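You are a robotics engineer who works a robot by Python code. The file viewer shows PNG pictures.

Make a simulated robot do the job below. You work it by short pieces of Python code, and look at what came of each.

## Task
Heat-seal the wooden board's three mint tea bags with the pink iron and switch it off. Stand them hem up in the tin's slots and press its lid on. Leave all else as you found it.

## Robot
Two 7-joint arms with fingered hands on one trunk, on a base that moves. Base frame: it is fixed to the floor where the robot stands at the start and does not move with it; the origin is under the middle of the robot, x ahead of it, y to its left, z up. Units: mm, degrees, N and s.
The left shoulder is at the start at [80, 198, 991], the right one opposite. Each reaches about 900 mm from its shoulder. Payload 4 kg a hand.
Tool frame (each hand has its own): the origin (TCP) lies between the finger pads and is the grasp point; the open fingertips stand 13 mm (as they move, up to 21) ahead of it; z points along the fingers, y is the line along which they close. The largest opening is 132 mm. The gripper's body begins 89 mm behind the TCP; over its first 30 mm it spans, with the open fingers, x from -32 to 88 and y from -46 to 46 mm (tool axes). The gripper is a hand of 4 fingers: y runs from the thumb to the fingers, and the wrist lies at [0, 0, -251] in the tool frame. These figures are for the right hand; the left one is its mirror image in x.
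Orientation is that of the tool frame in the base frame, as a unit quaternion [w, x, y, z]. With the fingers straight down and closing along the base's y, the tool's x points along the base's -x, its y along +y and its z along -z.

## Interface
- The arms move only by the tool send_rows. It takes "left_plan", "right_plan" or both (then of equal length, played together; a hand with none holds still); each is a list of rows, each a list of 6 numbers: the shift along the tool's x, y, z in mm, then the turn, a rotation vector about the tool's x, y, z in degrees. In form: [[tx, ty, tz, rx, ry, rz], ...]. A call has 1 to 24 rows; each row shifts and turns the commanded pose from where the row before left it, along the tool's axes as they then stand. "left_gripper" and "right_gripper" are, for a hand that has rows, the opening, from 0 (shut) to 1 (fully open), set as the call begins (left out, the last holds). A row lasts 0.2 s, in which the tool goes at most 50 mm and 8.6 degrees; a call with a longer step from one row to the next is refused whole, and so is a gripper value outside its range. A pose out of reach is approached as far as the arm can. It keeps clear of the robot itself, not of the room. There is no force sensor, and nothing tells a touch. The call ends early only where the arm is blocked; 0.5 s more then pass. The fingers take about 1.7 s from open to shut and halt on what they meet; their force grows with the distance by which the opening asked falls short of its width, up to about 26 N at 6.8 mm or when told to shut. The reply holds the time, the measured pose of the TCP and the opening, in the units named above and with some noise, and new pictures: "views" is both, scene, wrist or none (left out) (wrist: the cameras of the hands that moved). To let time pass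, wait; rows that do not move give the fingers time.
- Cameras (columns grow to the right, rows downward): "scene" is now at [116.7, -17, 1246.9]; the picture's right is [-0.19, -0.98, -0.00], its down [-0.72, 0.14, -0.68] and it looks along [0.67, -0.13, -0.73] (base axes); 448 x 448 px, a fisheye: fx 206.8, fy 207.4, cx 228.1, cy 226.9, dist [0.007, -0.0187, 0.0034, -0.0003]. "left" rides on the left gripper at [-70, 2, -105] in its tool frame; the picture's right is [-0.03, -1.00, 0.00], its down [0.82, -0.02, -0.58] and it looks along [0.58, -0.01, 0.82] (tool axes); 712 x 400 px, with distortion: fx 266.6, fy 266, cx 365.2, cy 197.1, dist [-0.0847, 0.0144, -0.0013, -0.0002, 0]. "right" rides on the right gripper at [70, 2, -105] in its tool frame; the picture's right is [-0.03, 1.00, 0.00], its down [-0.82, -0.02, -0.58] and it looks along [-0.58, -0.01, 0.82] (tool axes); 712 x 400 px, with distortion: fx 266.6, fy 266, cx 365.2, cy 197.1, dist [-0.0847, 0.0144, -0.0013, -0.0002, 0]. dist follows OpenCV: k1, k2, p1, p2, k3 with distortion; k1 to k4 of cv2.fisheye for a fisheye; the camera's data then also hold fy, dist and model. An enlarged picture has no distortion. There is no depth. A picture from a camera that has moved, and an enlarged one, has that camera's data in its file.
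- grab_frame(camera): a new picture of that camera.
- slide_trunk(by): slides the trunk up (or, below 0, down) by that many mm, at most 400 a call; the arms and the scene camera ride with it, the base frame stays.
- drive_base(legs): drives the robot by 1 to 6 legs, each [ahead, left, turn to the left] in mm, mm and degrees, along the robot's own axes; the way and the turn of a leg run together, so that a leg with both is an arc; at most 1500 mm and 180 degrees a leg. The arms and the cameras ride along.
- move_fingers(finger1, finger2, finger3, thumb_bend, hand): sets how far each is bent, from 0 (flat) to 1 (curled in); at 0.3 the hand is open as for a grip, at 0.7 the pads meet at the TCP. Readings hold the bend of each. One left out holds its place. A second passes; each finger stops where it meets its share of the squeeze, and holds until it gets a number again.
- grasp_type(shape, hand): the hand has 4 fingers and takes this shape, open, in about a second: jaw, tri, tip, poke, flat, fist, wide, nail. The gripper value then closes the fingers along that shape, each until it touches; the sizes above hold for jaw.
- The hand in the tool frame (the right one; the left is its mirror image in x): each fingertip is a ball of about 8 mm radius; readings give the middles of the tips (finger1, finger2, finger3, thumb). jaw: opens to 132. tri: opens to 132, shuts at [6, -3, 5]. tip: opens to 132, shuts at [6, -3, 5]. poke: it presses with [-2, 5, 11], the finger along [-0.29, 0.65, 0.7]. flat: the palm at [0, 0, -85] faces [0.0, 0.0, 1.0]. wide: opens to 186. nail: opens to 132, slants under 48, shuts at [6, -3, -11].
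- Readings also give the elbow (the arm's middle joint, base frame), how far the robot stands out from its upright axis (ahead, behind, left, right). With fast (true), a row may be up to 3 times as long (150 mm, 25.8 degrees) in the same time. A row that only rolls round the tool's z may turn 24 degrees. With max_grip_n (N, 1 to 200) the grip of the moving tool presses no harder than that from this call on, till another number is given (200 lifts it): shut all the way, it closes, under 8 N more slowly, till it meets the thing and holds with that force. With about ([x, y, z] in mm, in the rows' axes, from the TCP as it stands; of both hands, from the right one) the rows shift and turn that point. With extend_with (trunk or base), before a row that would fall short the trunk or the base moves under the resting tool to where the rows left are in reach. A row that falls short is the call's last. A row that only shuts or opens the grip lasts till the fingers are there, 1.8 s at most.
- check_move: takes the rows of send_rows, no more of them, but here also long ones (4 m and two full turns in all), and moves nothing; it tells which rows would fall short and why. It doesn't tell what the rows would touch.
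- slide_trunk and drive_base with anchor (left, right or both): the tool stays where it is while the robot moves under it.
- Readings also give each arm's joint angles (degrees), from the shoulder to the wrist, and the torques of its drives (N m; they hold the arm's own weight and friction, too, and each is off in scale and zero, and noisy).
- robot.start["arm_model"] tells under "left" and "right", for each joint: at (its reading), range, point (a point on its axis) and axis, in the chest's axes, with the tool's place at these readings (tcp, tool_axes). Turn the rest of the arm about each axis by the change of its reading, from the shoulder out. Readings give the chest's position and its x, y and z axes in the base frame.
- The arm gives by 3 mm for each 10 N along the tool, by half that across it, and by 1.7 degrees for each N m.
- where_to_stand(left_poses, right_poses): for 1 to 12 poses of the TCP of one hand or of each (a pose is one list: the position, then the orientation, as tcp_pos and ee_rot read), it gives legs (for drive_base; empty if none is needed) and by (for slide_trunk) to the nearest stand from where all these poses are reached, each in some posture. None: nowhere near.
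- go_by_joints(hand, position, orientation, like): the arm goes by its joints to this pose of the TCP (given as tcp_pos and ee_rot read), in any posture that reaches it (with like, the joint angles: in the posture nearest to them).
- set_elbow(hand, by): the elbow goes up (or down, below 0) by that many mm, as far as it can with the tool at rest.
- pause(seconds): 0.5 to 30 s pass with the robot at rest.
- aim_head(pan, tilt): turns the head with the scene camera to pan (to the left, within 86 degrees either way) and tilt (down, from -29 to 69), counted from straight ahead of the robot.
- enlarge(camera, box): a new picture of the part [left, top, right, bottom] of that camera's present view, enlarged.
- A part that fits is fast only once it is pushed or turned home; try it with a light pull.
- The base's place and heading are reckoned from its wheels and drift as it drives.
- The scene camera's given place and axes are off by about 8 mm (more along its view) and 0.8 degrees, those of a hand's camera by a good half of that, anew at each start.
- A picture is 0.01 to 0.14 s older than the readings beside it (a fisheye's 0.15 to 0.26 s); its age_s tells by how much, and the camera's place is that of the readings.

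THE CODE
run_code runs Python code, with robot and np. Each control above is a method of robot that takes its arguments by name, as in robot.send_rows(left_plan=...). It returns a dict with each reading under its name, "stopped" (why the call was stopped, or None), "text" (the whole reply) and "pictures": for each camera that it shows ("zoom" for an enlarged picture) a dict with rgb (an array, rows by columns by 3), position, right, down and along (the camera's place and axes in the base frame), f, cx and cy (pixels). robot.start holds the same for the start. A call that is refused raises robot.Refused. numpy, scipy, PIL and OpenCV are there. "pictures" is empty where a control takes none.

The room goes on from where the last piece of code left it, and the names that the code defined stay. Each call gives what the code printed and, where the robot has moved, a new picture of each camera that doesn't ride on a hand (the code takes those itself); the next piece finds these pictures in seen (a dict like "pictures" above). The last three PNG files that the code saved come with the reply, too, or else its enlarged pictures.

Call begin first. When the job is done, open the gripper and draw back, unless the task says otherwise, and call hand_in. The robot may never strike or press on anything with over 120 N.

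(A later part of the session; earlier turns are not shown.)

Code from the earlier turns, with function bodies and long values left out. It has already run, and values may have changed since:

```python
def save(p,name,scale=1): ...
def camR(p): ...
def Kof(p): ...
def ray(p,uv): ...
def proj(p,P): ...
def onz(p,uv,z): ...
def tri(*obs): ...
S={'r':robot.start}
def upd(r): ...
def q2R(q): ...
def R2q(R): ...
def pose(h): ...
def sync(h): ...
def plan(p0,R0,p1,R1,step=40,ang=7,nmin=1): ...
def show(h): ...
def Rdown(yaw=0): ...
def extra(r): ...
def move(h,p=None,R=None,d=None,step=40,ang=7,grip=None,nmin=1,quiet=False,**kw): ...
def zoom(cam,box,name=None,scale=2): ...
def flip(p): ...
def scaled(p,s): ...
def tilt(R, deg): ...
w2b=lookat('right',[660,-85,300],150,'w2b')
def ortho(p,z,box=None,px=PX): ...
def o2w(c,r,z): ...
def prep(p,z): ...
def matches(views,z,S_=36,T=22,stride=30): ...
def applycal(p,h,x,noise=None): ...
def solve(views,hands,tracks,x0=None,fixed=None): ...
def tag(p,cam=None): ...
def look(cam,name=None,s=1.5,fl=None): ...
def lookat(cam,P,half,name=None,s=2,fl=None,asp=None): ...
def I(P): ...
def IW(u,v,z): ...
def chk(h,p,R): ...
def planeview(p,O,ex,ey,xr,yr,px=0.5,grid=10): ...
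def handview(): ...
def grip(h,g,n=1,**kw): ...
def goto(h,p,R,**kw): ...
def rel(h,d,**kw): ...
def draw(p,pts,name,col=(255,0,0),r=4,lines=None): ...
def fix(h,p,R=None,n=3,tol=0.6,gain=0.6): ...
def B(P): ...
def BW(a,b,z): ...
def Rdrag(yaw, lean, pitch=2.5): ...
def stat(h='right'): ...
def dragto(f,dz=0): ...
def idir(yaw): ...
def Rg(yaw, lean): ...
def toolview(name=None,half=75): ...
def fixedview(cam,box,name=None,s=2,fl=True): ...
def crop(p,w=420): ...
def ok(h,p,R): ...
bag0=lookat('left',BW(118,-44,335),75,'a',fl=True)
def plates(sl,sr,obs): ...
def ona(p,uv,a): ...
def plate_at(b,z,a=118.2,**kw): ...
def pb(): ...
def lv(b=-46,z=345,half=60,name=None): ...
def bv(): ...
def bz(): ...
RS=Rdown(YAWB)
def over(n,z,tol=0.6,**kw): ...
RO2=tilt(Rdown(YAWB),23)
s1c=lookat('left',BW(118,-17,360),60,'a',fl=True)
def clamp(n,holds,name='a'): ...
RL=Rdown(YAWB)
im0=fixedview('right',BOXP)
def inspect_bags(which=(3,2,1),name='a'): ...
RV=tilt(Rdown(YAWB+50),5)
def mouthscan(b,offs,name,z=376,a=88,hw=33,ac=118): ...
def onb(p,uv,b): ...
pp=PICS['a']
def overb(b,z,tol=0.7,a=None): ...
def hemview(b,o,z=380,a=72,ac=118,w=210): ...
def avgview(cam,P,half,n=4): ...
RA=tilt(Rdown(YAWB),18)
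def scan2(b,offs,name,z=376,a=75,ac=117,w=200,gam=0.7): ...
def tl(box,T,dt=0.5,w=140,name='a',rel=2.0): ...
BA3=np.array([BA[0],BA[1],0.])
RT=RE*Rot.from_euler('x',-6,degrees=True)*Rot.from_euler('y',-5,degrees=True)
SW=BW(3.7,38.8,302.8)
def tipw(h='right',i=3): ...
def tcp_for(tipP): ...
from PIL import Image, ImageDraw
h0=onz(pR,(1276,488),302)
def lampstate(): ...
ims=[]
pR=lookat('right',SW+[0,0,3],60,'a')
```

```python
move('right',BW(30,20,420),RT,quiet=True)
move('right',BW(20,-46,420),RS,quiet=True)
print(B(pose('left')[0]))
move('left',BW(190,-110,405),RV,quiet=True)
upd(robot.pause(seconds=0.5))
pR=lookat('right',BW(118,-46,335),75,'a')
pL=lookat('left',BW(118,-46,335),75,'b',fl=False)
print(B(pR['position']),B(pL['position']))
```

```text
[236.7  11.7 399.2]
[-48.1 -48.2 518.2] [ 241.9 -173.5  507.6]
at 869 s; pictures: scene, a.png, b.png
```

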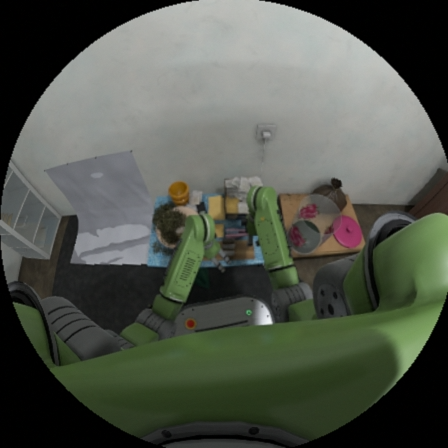

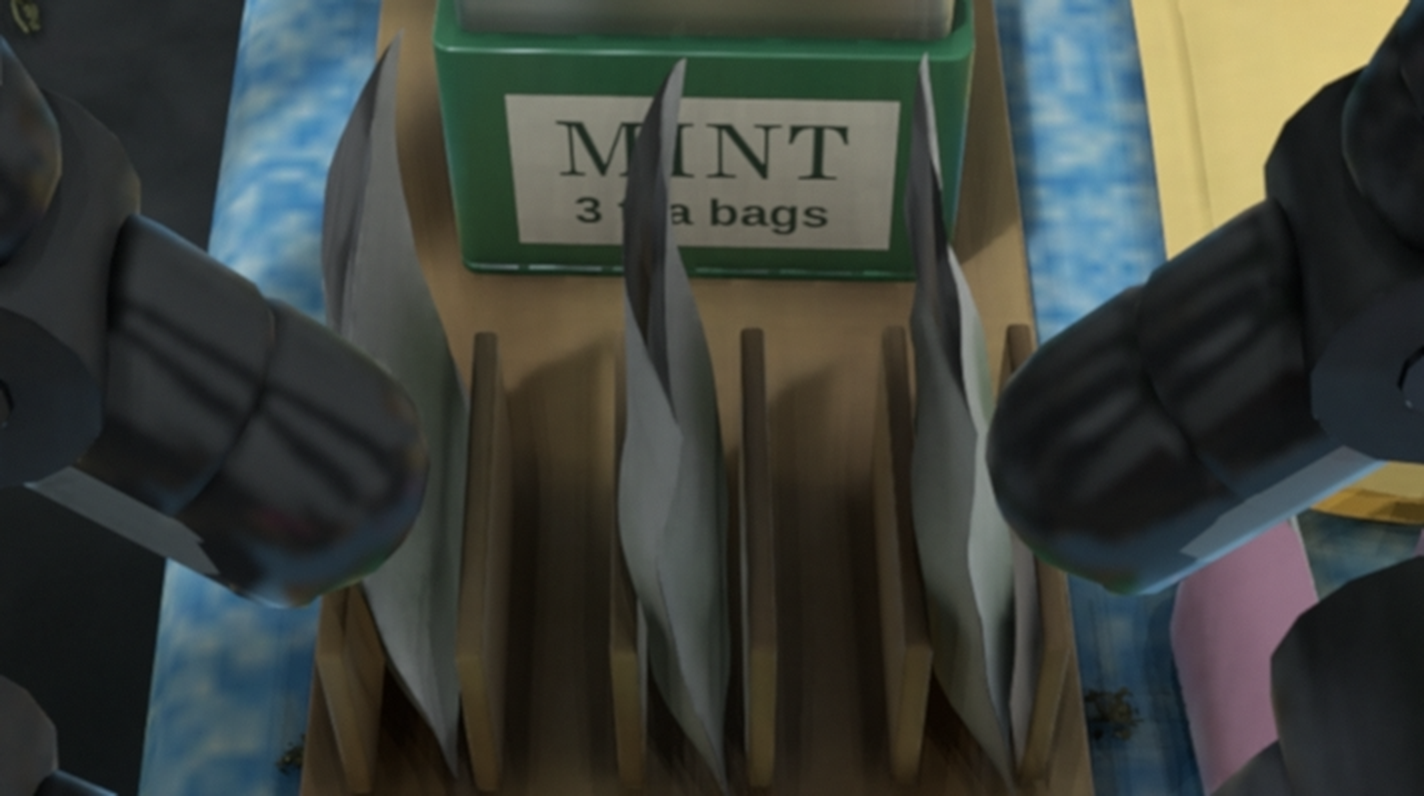

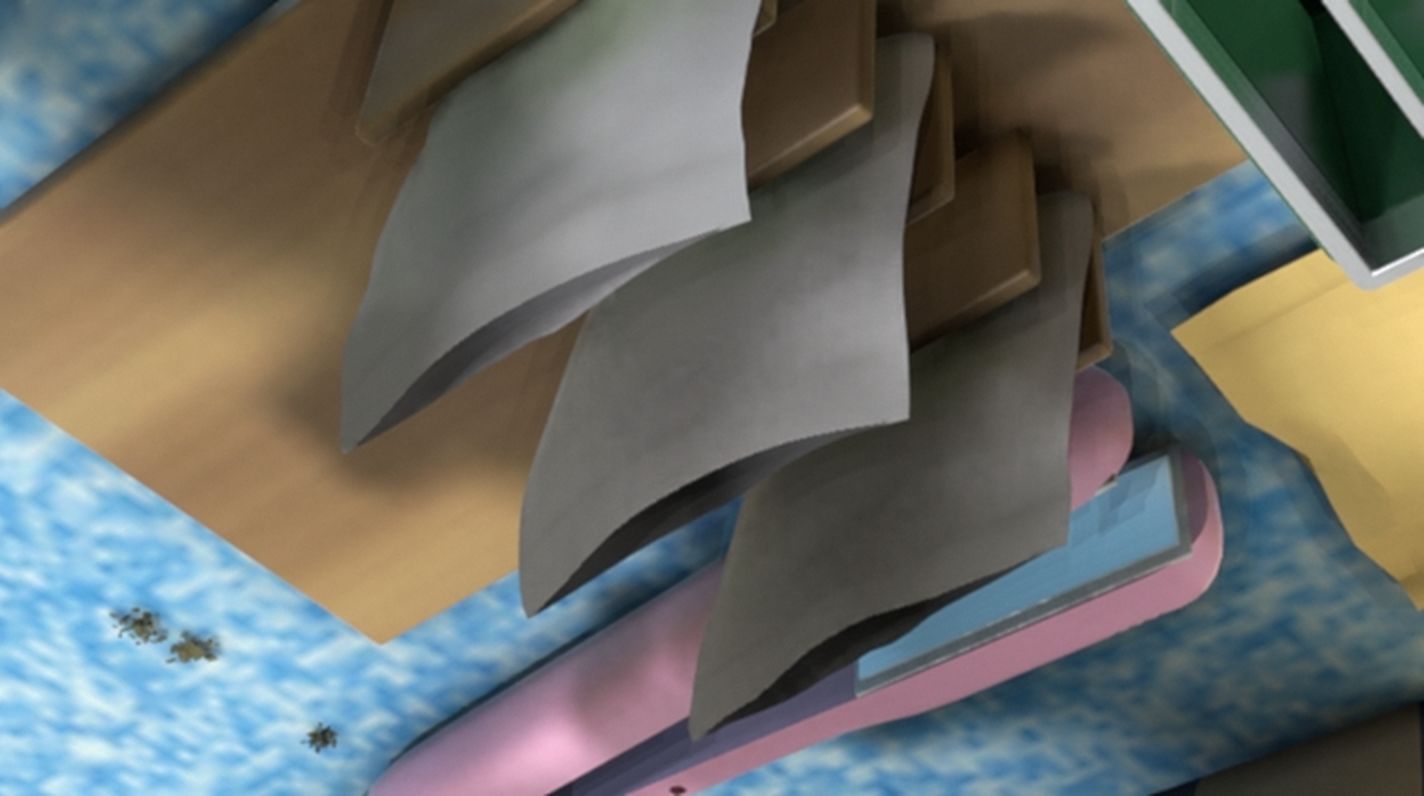

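```python
cs={'1L':((401,34),(750,220)),'2L':((685,59),(909,418)),'2R':((681,436),(530,616)),'3L':((925,55),(1066,543)),'3R':((979,432),(693,741))}
for k,(u,v) in cs.items():
    P,e=tri((pR,u),(pL,v));print(k,B(P),e)
print('1R',B(onz(pL,(347,453),355)))
z=lookat('right',BW(118,-49,350),25,'a')
```

```text
1L [147.3 -77.9 354.5] [0.5 0.5]
2L [142.6 -48.2 354.4] [0.1 0.1]
2R [ 91.2 -49.1 354. ] [0.1 0.1]
3L [143.4 -22.9 353.7] [0.1 0.1]
3R [ 90.6 -21.8 354.4] [0.1 0.1]
1R [ 95.8 -79.4 355. ]
at 869 s; pictures: a.png
```

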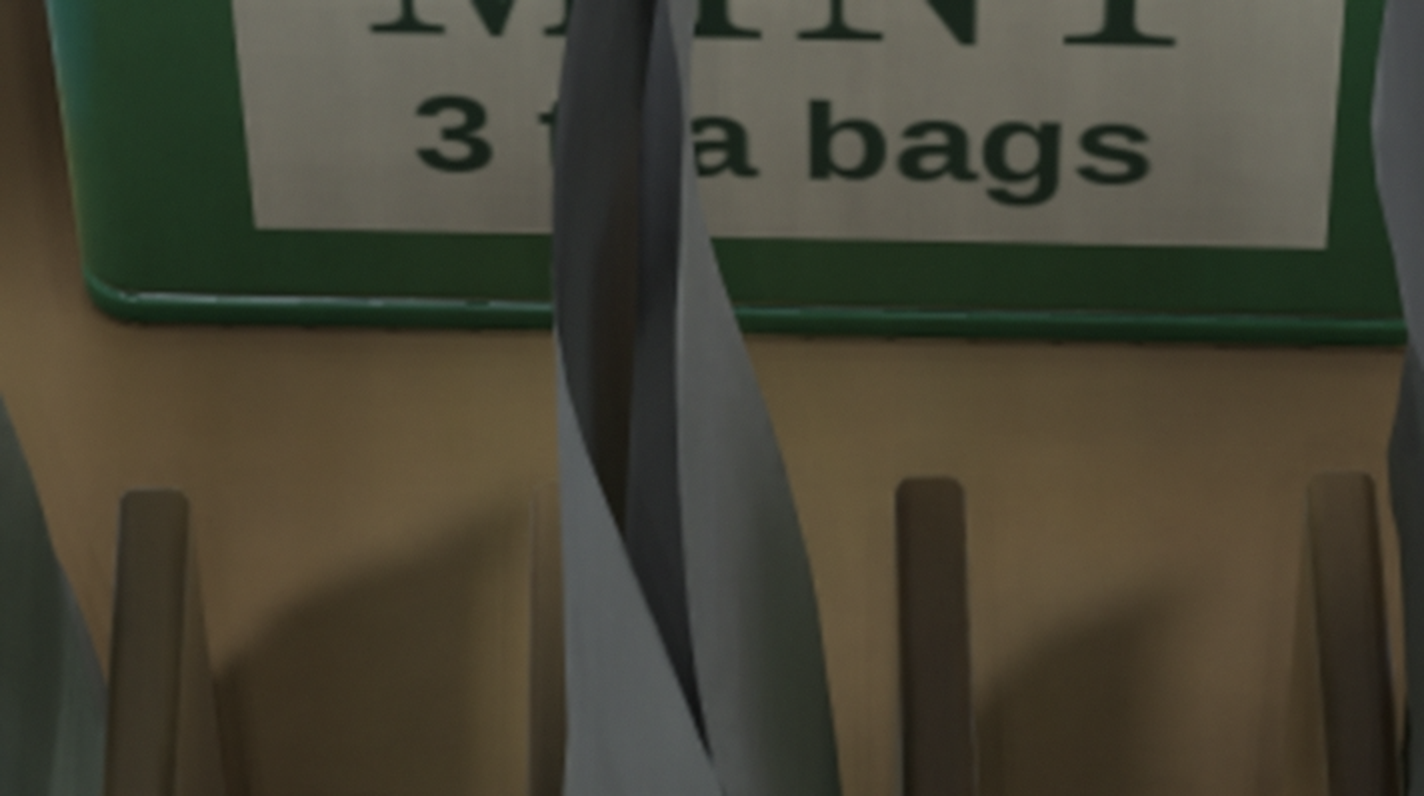

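```python
move('right',BW(-60,-46,430),RS,quiet=True)
move('left',BW(120,-70,420),RL,quiet=True)
move('left',BW(62,-60,385),RL,quiet=True)
out=[]
for b in (-45,-55,-65,-75):
    move('left',BW(62,b,385),RL,quiet=True)
    z=lookat('left',BW(118,-50,352),55,None,fl=True)
    print(B(z['position']))
    out.append(z)
tops=out
Image.fromarray(np.vstack([out[0]['rgb'],out[1]['rgb']]).astype(np.uint8)).save('a.png')
Image.fromarray(np.vstack([out[2]['rgb'],out[3]['rgb']]).astype(np.uint8)).save('b.png')
```

```text
[131.1 -48.3 494.5]
[133.  -58.8 495.7]
[131.4 -70.1 496.8]
[132.2 -78.9 496.3]
at 875 s; pictures: scene, a.png, b.png
```

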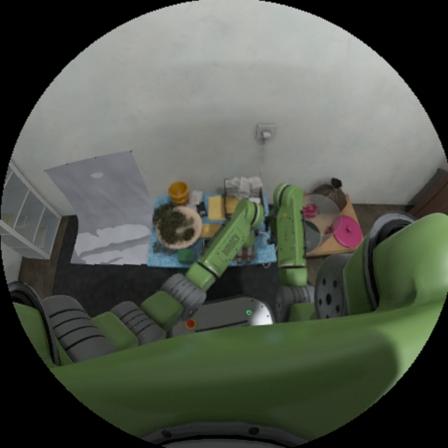

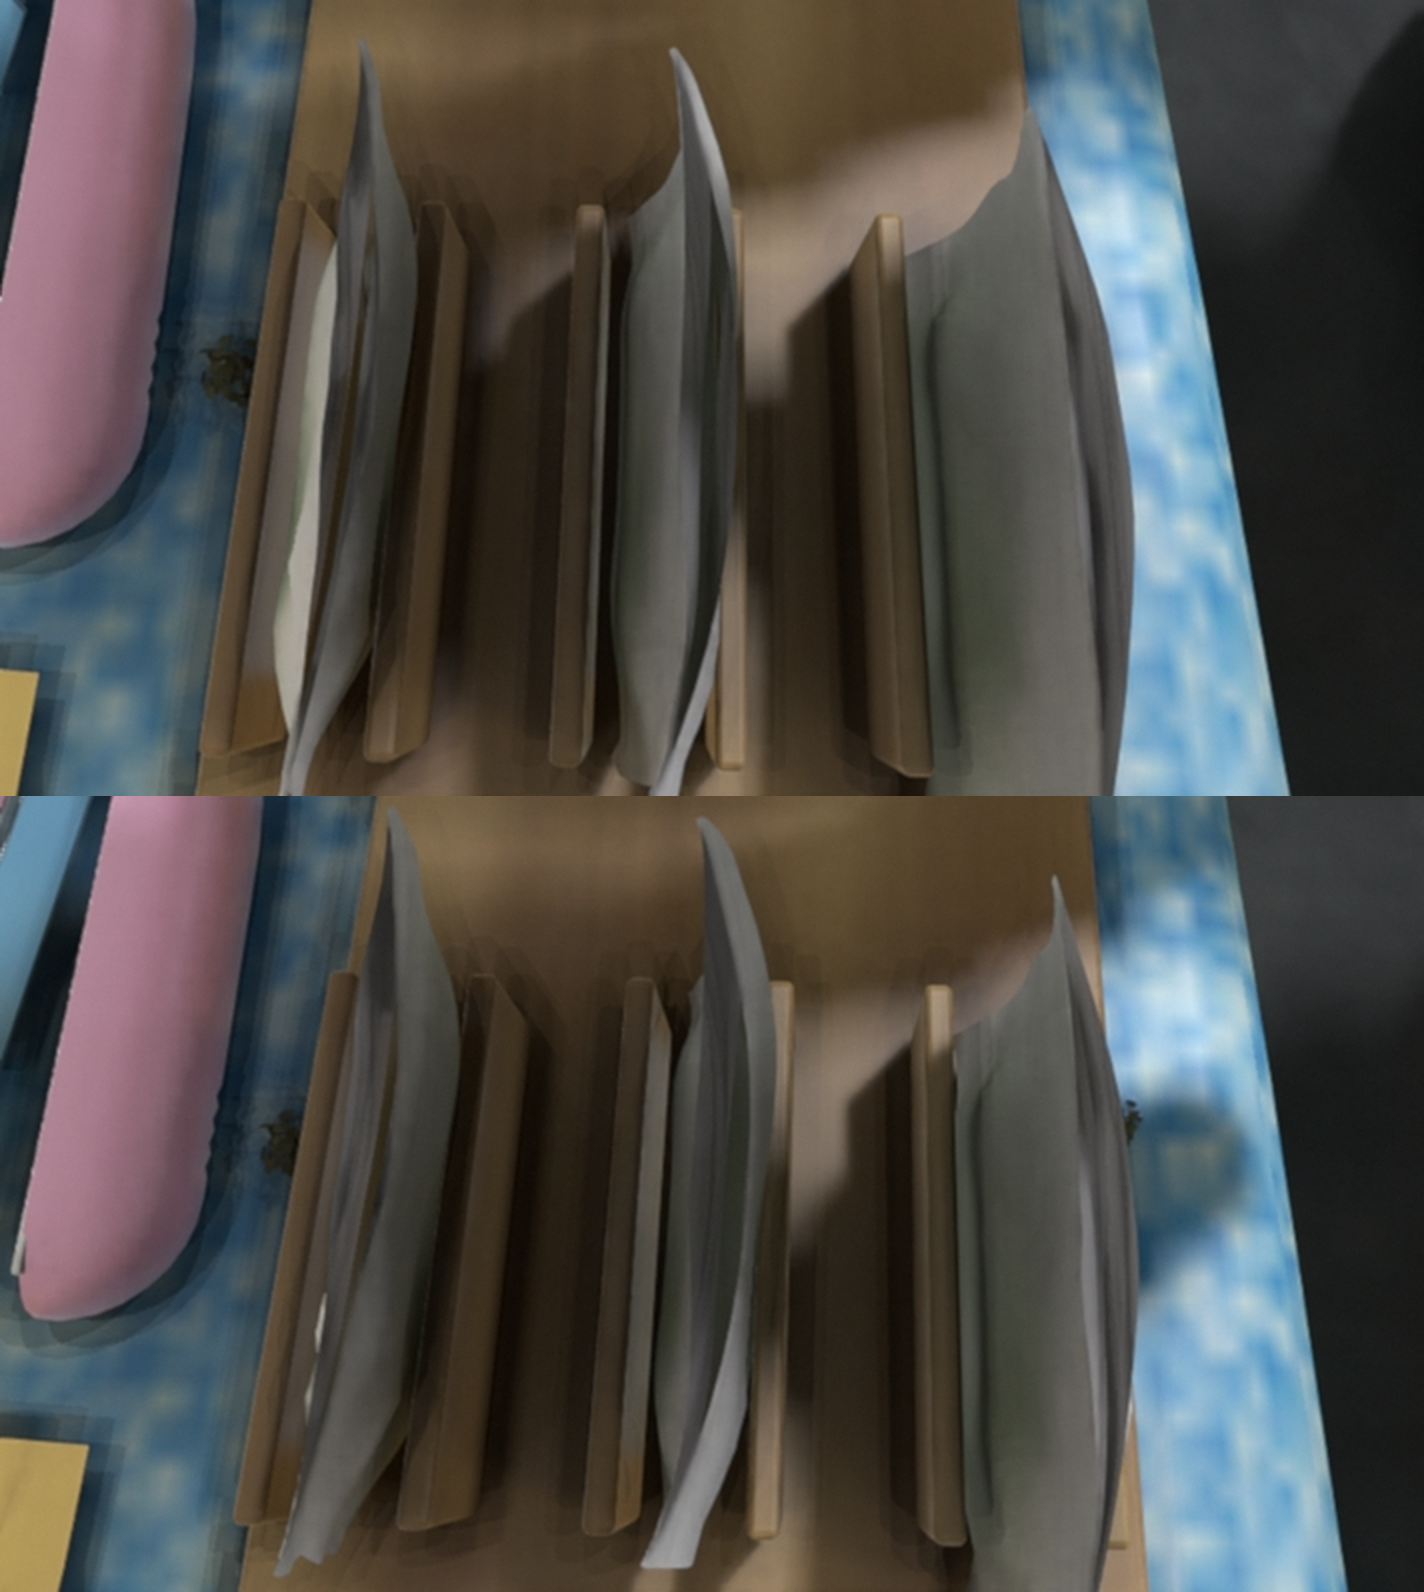

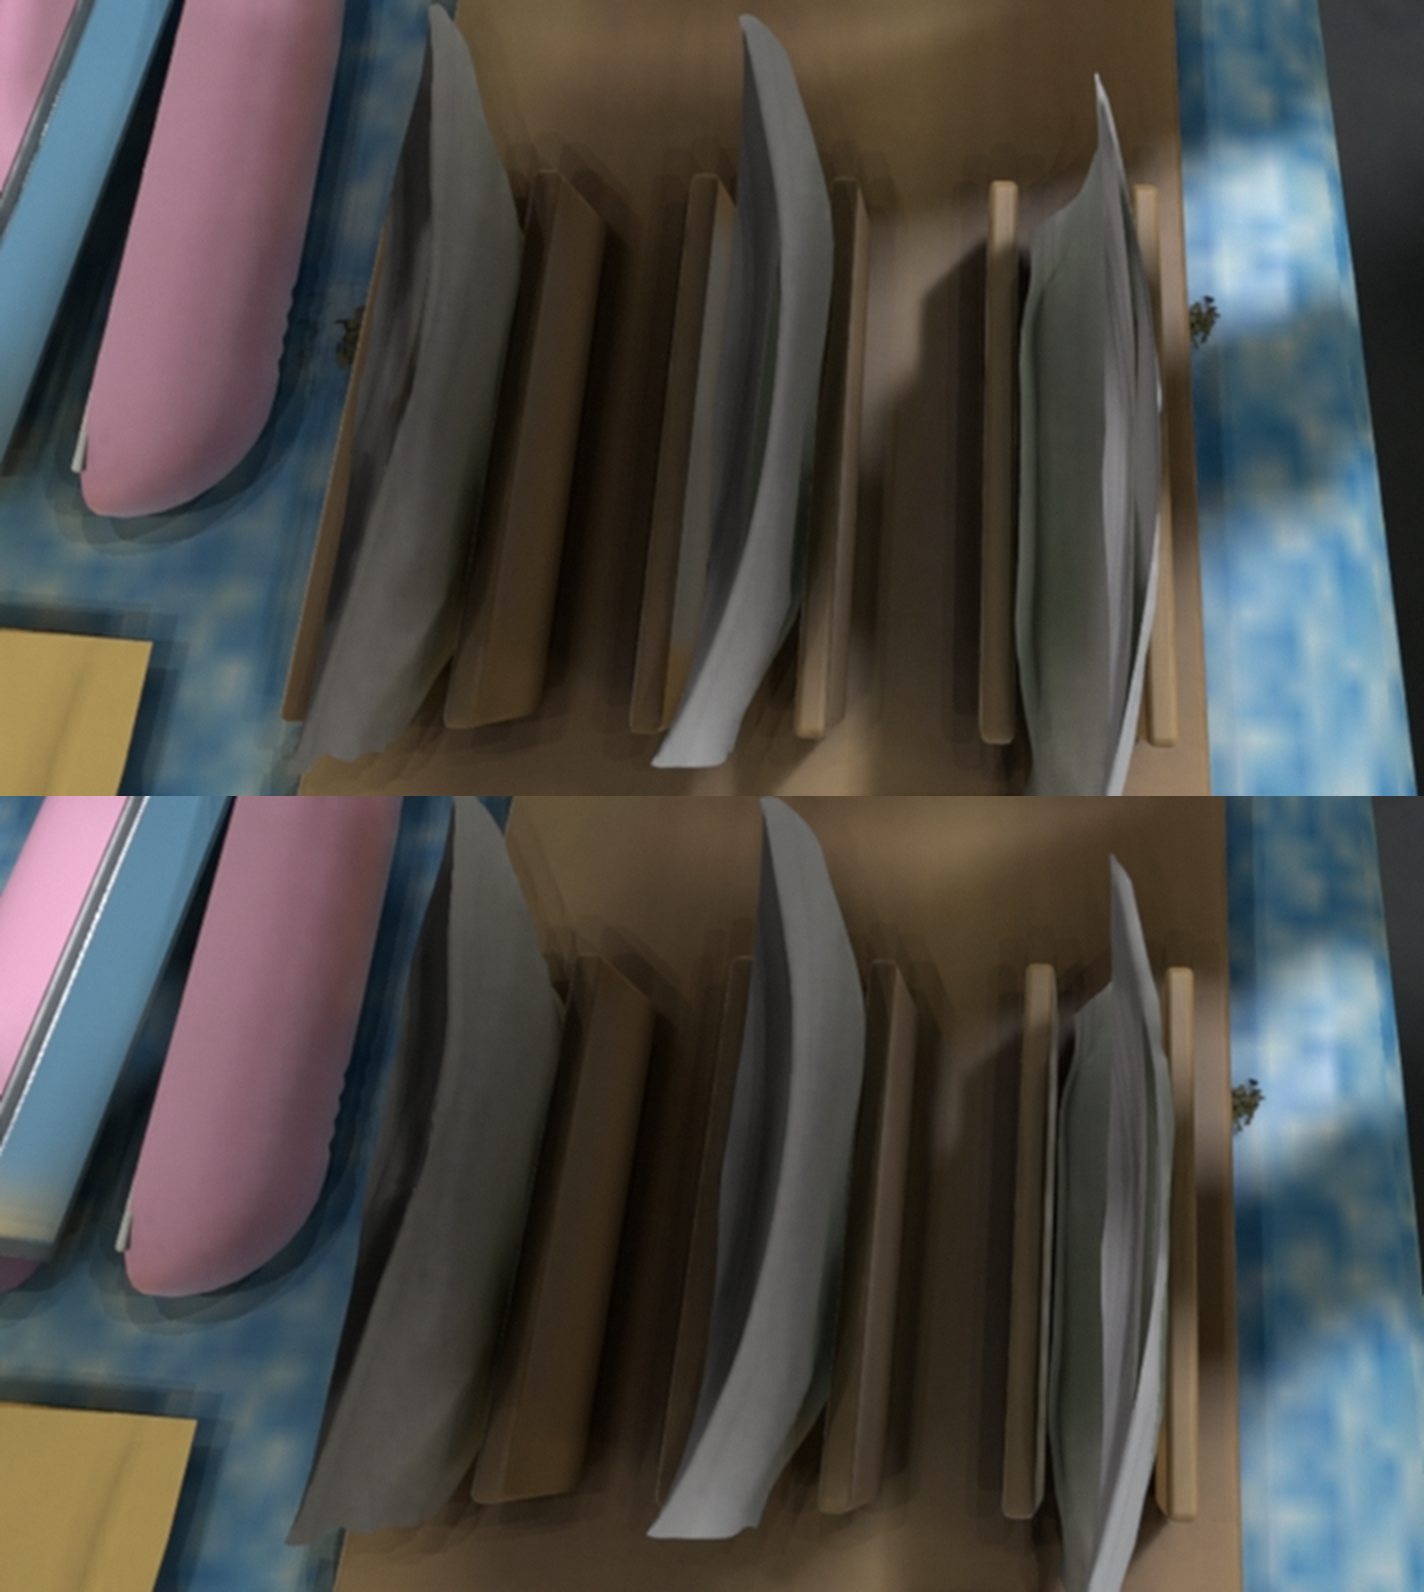

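```python
save(s1c,'a.png');save(im0,'b.png');save(pp,'c.png')
```

```text
at 875 s; pictures: a.png, b.png, c.png
```

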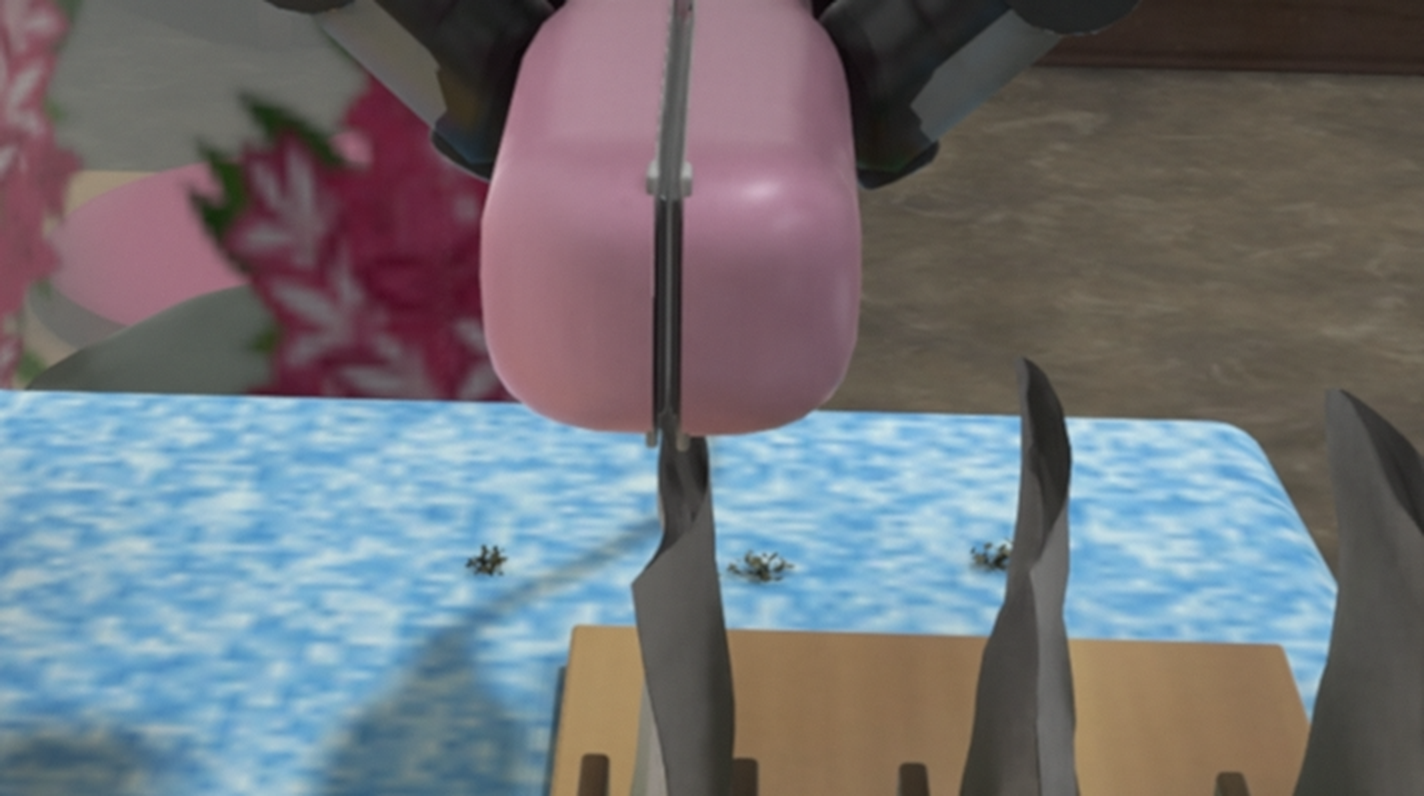

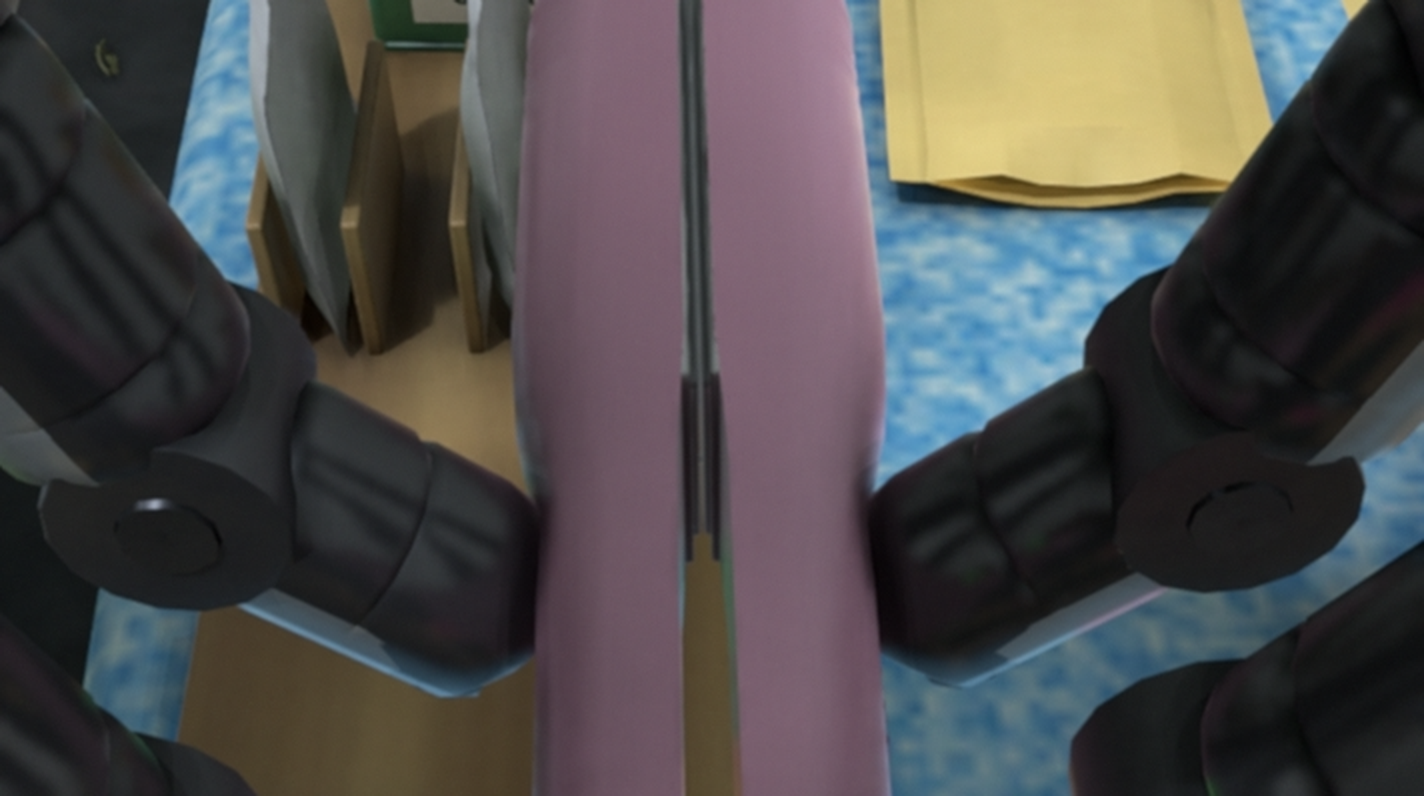

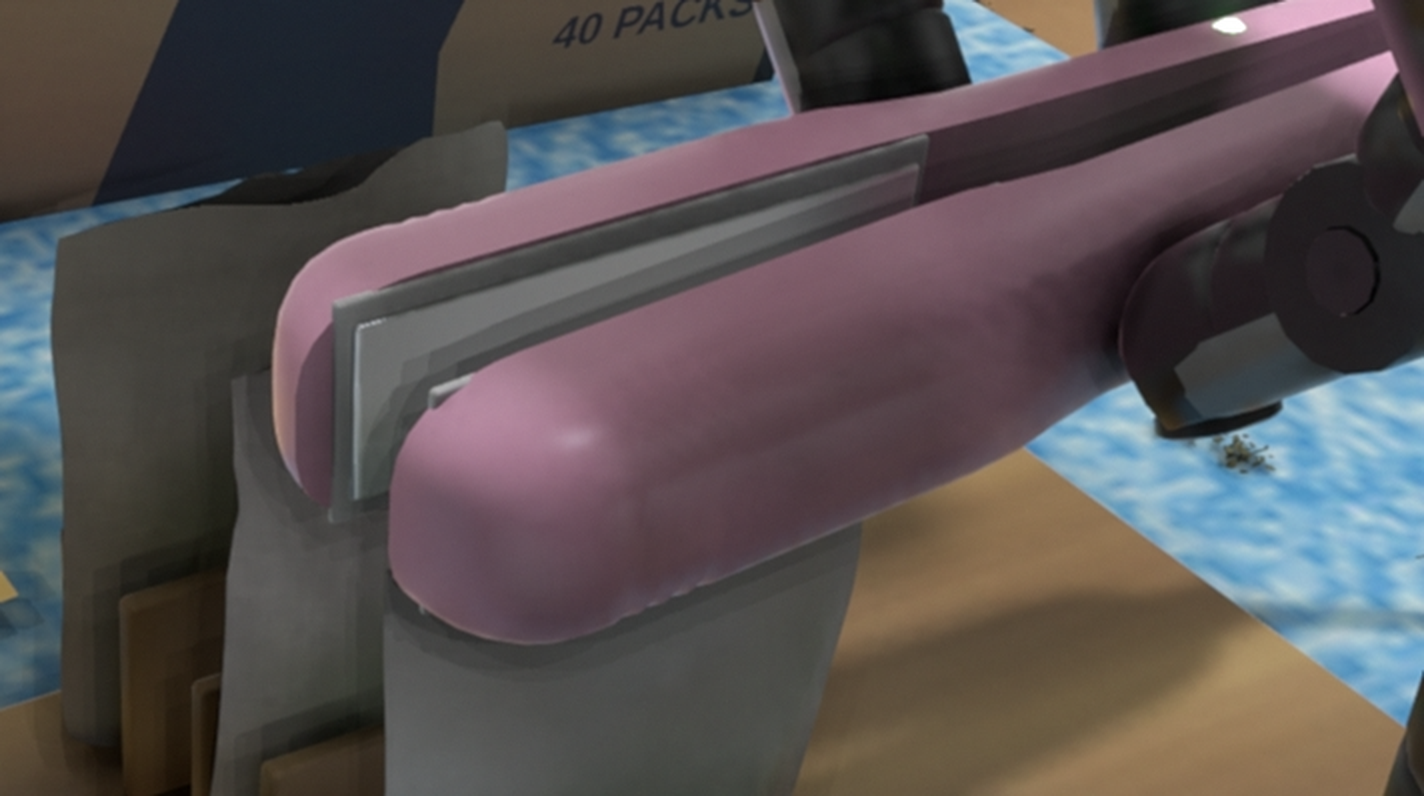

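```python
print(move.__code__.co_filename, overb.__code__.co_filename)
fn=[(v.__code__.co_filename,k) for k,v in list(globals().items()) if callable(v) and hasattr(v,'__code__') and v.__globals__ is globals()]
print(fn)
```

```text
code5 code106
[('code2', 'save'), ('code3', 'camR'), ('code3', 'Kof'), ('code3', 'ray'), ('code3', 'proj'), ('code3', 'onz'), ('code3', 'tri'), ('code4', 'upd'), ('code4', 'q2R'), ('code4', 'R2q'), ('code4', 'pose'), ('code4', 'sync'), ('code4', 'plan'), ('code4', 'show'), ('code5', 'move'), ('code4', 'Rdown'), ('code5', 'extra'), ('code5', 'zoom'), ('code10', 'flip'), ('code10', 'scaled'), ('code17', 'tag'), ('code17', 'look'), ('code17', 'lookat'), ('code11', 'tilt'), ('code14', 'ortho'), ('code14', 'o2w'), ('code14', 'prep'), ('code14', 'matches'), ('code14', 'applycal'), ('code14', 'solve'), ('code10', '_tag'), ('code18', 'I'), ('code18', 'IW'), ('code19', 'chk'), ('code21', 'planeview'), ('code21', 'handview'), ('code21', 'grip'), ('code26', 'fix'), ('code25', 'goto'), ('code25', 'rel'), ('code25', 'draw'), ('code32', 'B'), ('code32', 'BW'), ('code32', 'Rdrag'), ('code34', 'stat'), ('code35', 'dragto'), ('code43', 'idir'), ('code43', 'Rg'), ('code47', 'toolview'), ('code48', 'fixedview'), ('code48', 'crop'), ('code51', 'ok'), ('code53', 'plates'), ('code53', 'ona'), ('code54', 'plate_at'), ('code55', 'pb'), ('code56', 'lv'), ('code64', 'bv'), ('code70', 'bz'), ('code79', 'over'), ('code85', 'clamp'), ('code95', 'inspect_bags'), ('code97', 'mouthscan'), ('code102', 'onb'), ('code106', 'overb'), ('code111', 'hemview'), ('code121', 'avgview'), ('code153', 'tl'), ('code137', 'scan2'), ('code166', 'tipw'), ('code166', 'tcp_for'), ('code174', 'lampstate')]
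at 875 s; pictures: none, as the robot has not moved
```

```python
def cam_to(h,Pc,R):
    off=np.array([70 if h=='right' else -70,2,-105.])
    return np.array(Pc)-R.apply(off)
def rewarp(src,ref):
    # resample picture src into the pixel grid of ref (same camera place, pure rotation)
    import cv2
    H,W=ref['rgb'].shape[:2]
    u,v=np.meshgrid(np.arange(W),np.arange(H))
    d=((u-ref['cx'])/ref['f'])[...,None]*np.array(ref['right'])+((v-ref['cy'])/ref['f'])[...,None]*np.array(ref['down'])+np.array(ref['along'])
    x=d@np.array(src['right']);y=d@np.array(src['down']);z=d@np.array(src['along'])
    return cv2.remap(np.ascontiguousarray(src['rgb']),(src['cx']+src['f']*x/z).astype(np.float32),(src['cy']+src['f']*y/z).astype(np.float32),cv2.INTER_CUBIC)
move('left',BW(150,-60,430),RL,quiet=True)
Rq=tilt(RL,23)
t=cam_to('left',bag0['position'],Rq);print(B(t),ok('left',t,Rq))
Rq2=tilt(RL,38);t2=cam_to('left',bag0['position'],Rq2);print(B(t2),ok('left',t2,Rq2))
Rr=tilt(Rdown(-10),15);t3=cam_to('right',w2b['position'],Rr);print(B(t3),ok('right',t3,Rr))
Rr=tilt(Rdown(-10),-15);t3=cam_to('right',w2b['position'],Rr);print(B(t3),ok('right',t3,Rr))
```

```text
[269.9 -44.7 371.4] (True, 'every row is in reach')
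[255.5 -44.7 401.1] (False, 'left hand would fall short: row 4 (row 4: joint 5 at its end (1 is at the shoulder); short by 29.0 mm and 10.0 degrees; another posture of the arm reaches the last pose; with extend_with the robot looks for a place from which the rows are in reach)')
[161.3 -10.7 472.1] (False, 'right hand would fall short: row 7, 8, 9, 10 (row 7: the arm would meet the other arm; short by 24.0 mm and 10.0 degrees; no clear posture reaches the last pose from here; it does with the base 0.0 mm ahead and 100.0 to the left; it does with the tool turned by [24.0, 17.0, -5.0] degrees about the base axes; with extend_with the robot looks for a place from which the rows are in reach)')
[160.9  43.6 508.3] (False, 'right hand would fall short: row 6, 7, 8, 9, 10 (row 6: the arm would meet the other arm; short by 3.0 mm and 1.0 degrees; the last pose is in reach with the trunk moved by -150.0 mm; with extend_with the robot looks for a place from which the rows are in reach)')
at 876 s; pictures: scene
```

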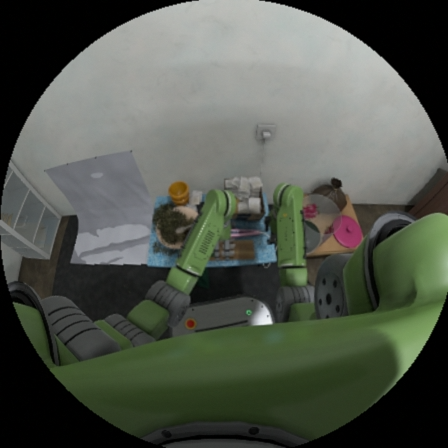

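```python
move('left',BW(270,-45,420),Rq,quiet=True)
goto('left',t,Rq)
z=lookat('left',BW(118,-46,335),85,None,fl=True);print(B(z['position']))
Image.fromarray(np.vstack([bag0['rgb'][100:720],rewarp(z,bag0)[100:720]]).astype(np.uint8)).save('a.png')
move('left',BW(270,-45,430),Rq,quiet=True)
move('left',BW(380,-45,470),RA,quiet=True)
Rr=tilt(Rdown(-10),-15);t3=cam_to('right',w2b['position'],Rr)
print(ok('right',t3,Rr))
move('right',BW(0,0,500),Rdown(30),quiet=True)
goto('right',t3,Rr)
z=lookat('right',BW(118,-46,335),70,None);print(B(z['position']))
ref=dict(w2b);s=2.2
import cv2
M=np.array([[s,0,-s*600],[0,s,-s*170]],float)
A=cv2.warpAffine(np.ascontiguousarray(w2b['rgb']),M,(880,1030),flags=cv2.INTER_CUBIC)
ref.update(rgb=A,f=w2b['f']*s,cx=(w2b['cx']-600)*s,cy=(w2b['cy']-170)*s)
G=lambda c:np.clip(255*(c/np.percentile(c,99))**0.8,0,255).astype(np.uint8)
Image.fromarray(np.hstack([G(A.astype(float)),G(rewarp(z,ref).astype(float))])).save('b.png')
```

```text
left at [676.7  51.2 371.7] off [0.3 0.7 0.3] rot [0.  0.3 0. ]
[378.5 -48.2 445.4]
(True, 'every row is in reach')
right at [744.9 -71.2 507.8] off [-0.4  0.5 -0.5] rot [-0.   0.2 -0.1]
[161.9 -49.7 585.7]
at 887 s; pictures: scene, a.png, b.png
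```

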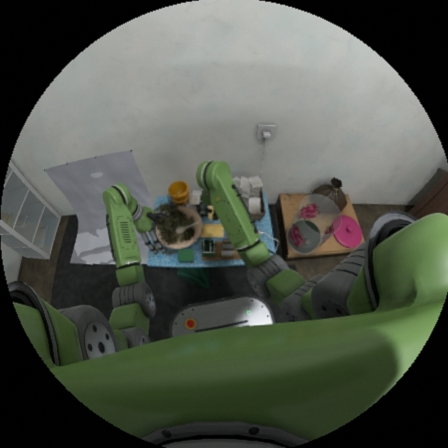

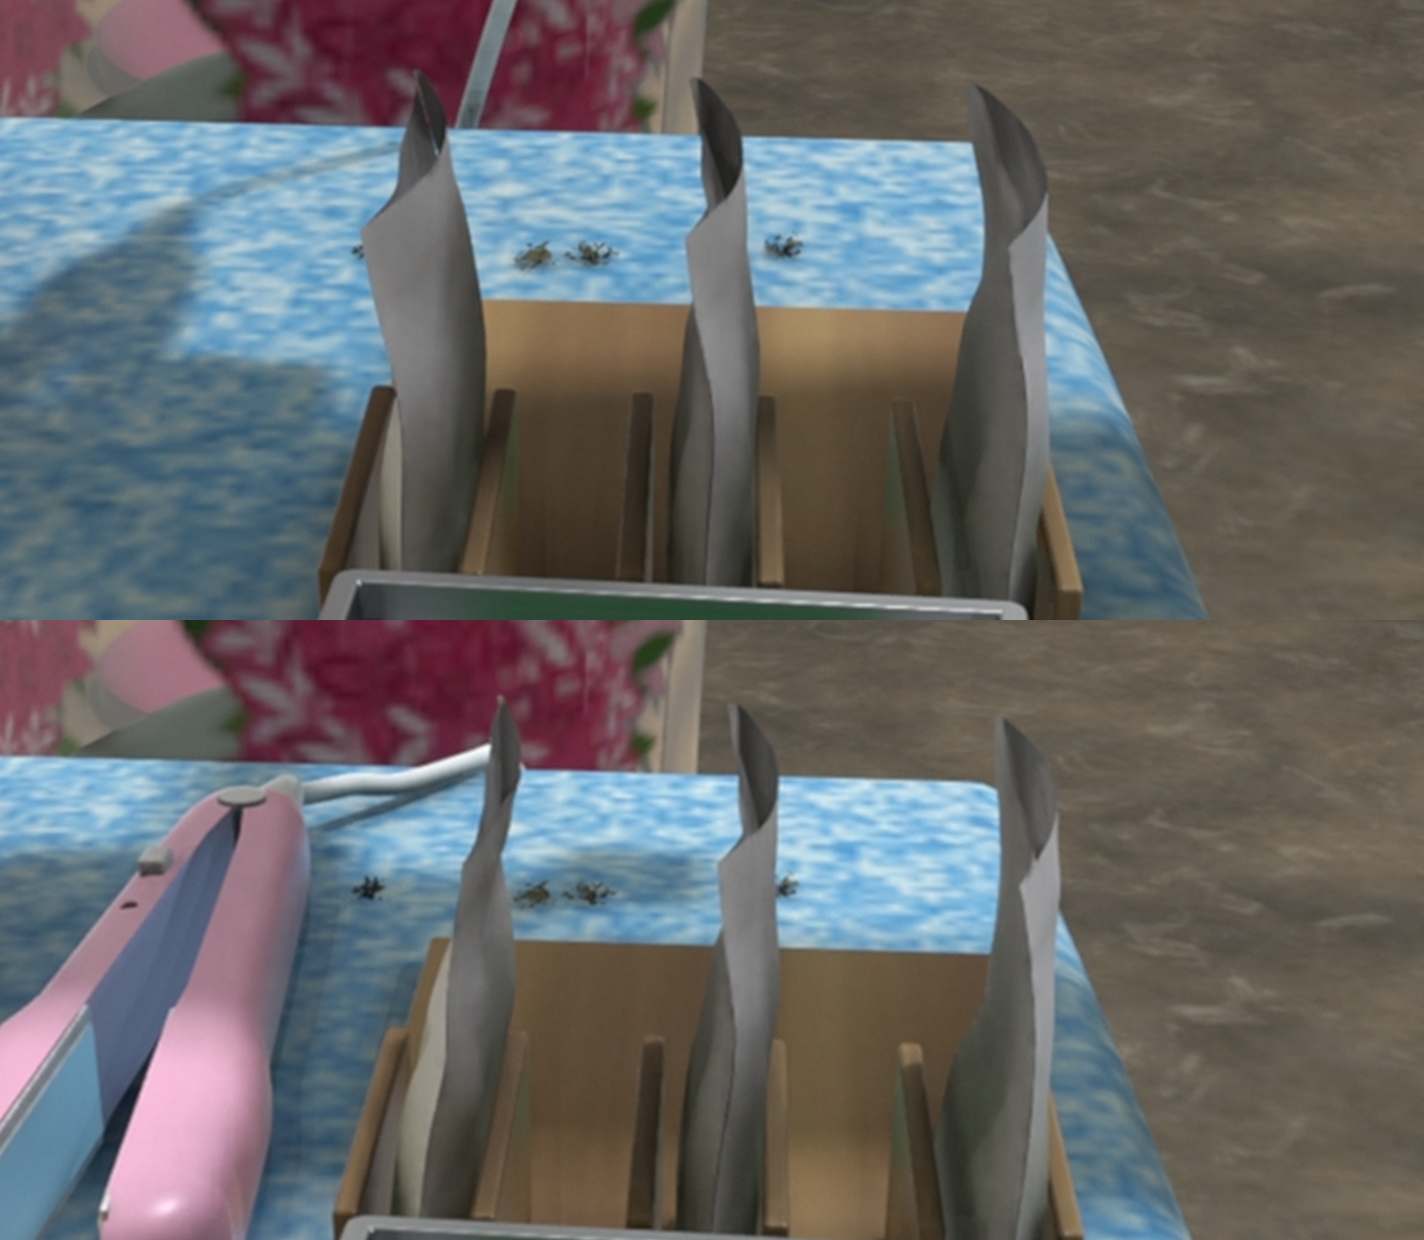

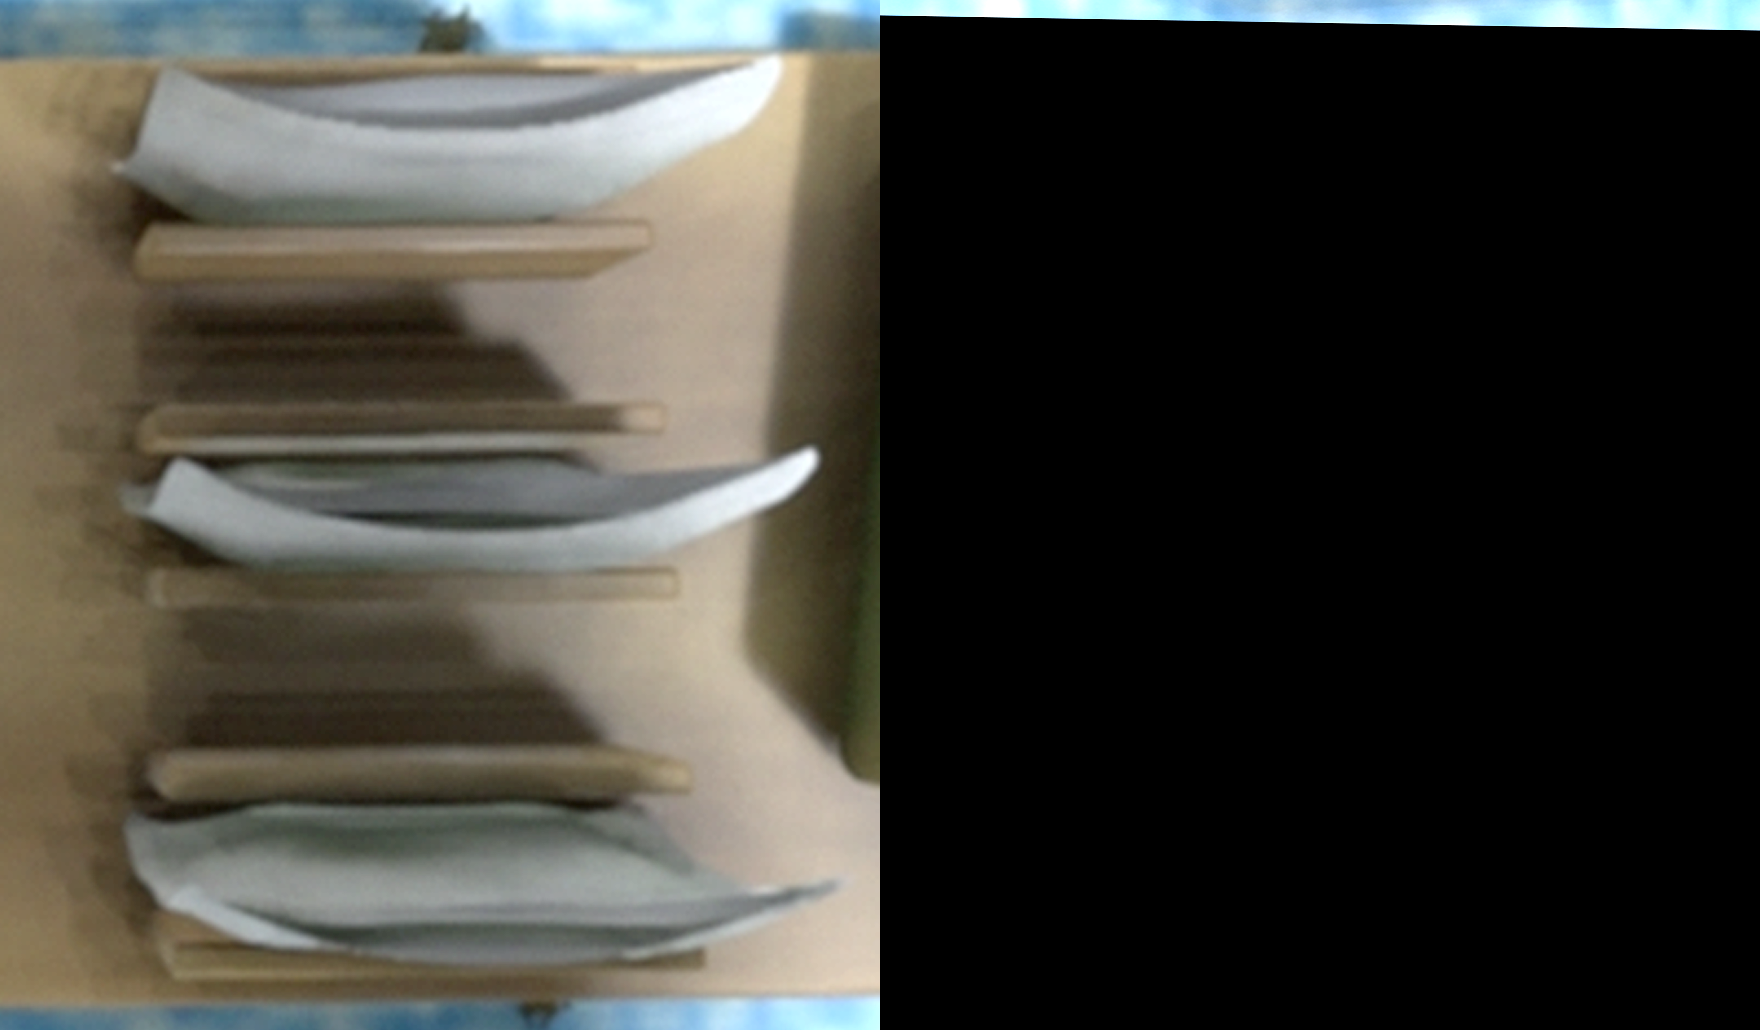

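```python
move('right',BW(100,-60,450),Rdown(30),quiet=True)
move('right',BW(121.5,-81,410),RS,quiet=True)
r=grip('right',22/132,n=2,max_grip_n=200);r=grip('right',13/132,n=3)
move('left',BW(300,-78,420),RA,quiet=True)
move('left',BW(275,-78,380),RO2,quiet=True)
overb(-81,378,tol=0.7,a=121.5)
print(S['r']['right_fingertips'])
save(lv(-70,350,65),'a.png')
pR=lookat('right',BW(121,-75,350),55,'b')
```

```text
open 20.9 bend [0.63, 0.63, 0.63, 0.64] [[18.2, 19.1, 4.3], [-17.1, 18.9, 5.4], [-18.2, -19.0, 5.3], [18.0, -19.2, 5.6]] []
open 12.4 bend [0.66, 0.66, 0.66, 0.66] [[18.0, 13.9, 6.3], [-18.3, 13.7, 5.0], [-18.6, -13.5, 5.1], [17.5, -13.6, 5.5]] []
right at [614.8 -90.  378.8] off [-1.1 -0.2  0.8] rot [0.  0.  0.1]
B [121.1 -82.  378.8] want [121.5 -81.  378. ]
[[18.1, 14.3, 4.1], [-18.3, 13.7, 5.0], [-18.6, -13.5, 5.1], [17.5, -13.6, 5.5]]
at 898 s; pictures: scene, a.png, b.png
```

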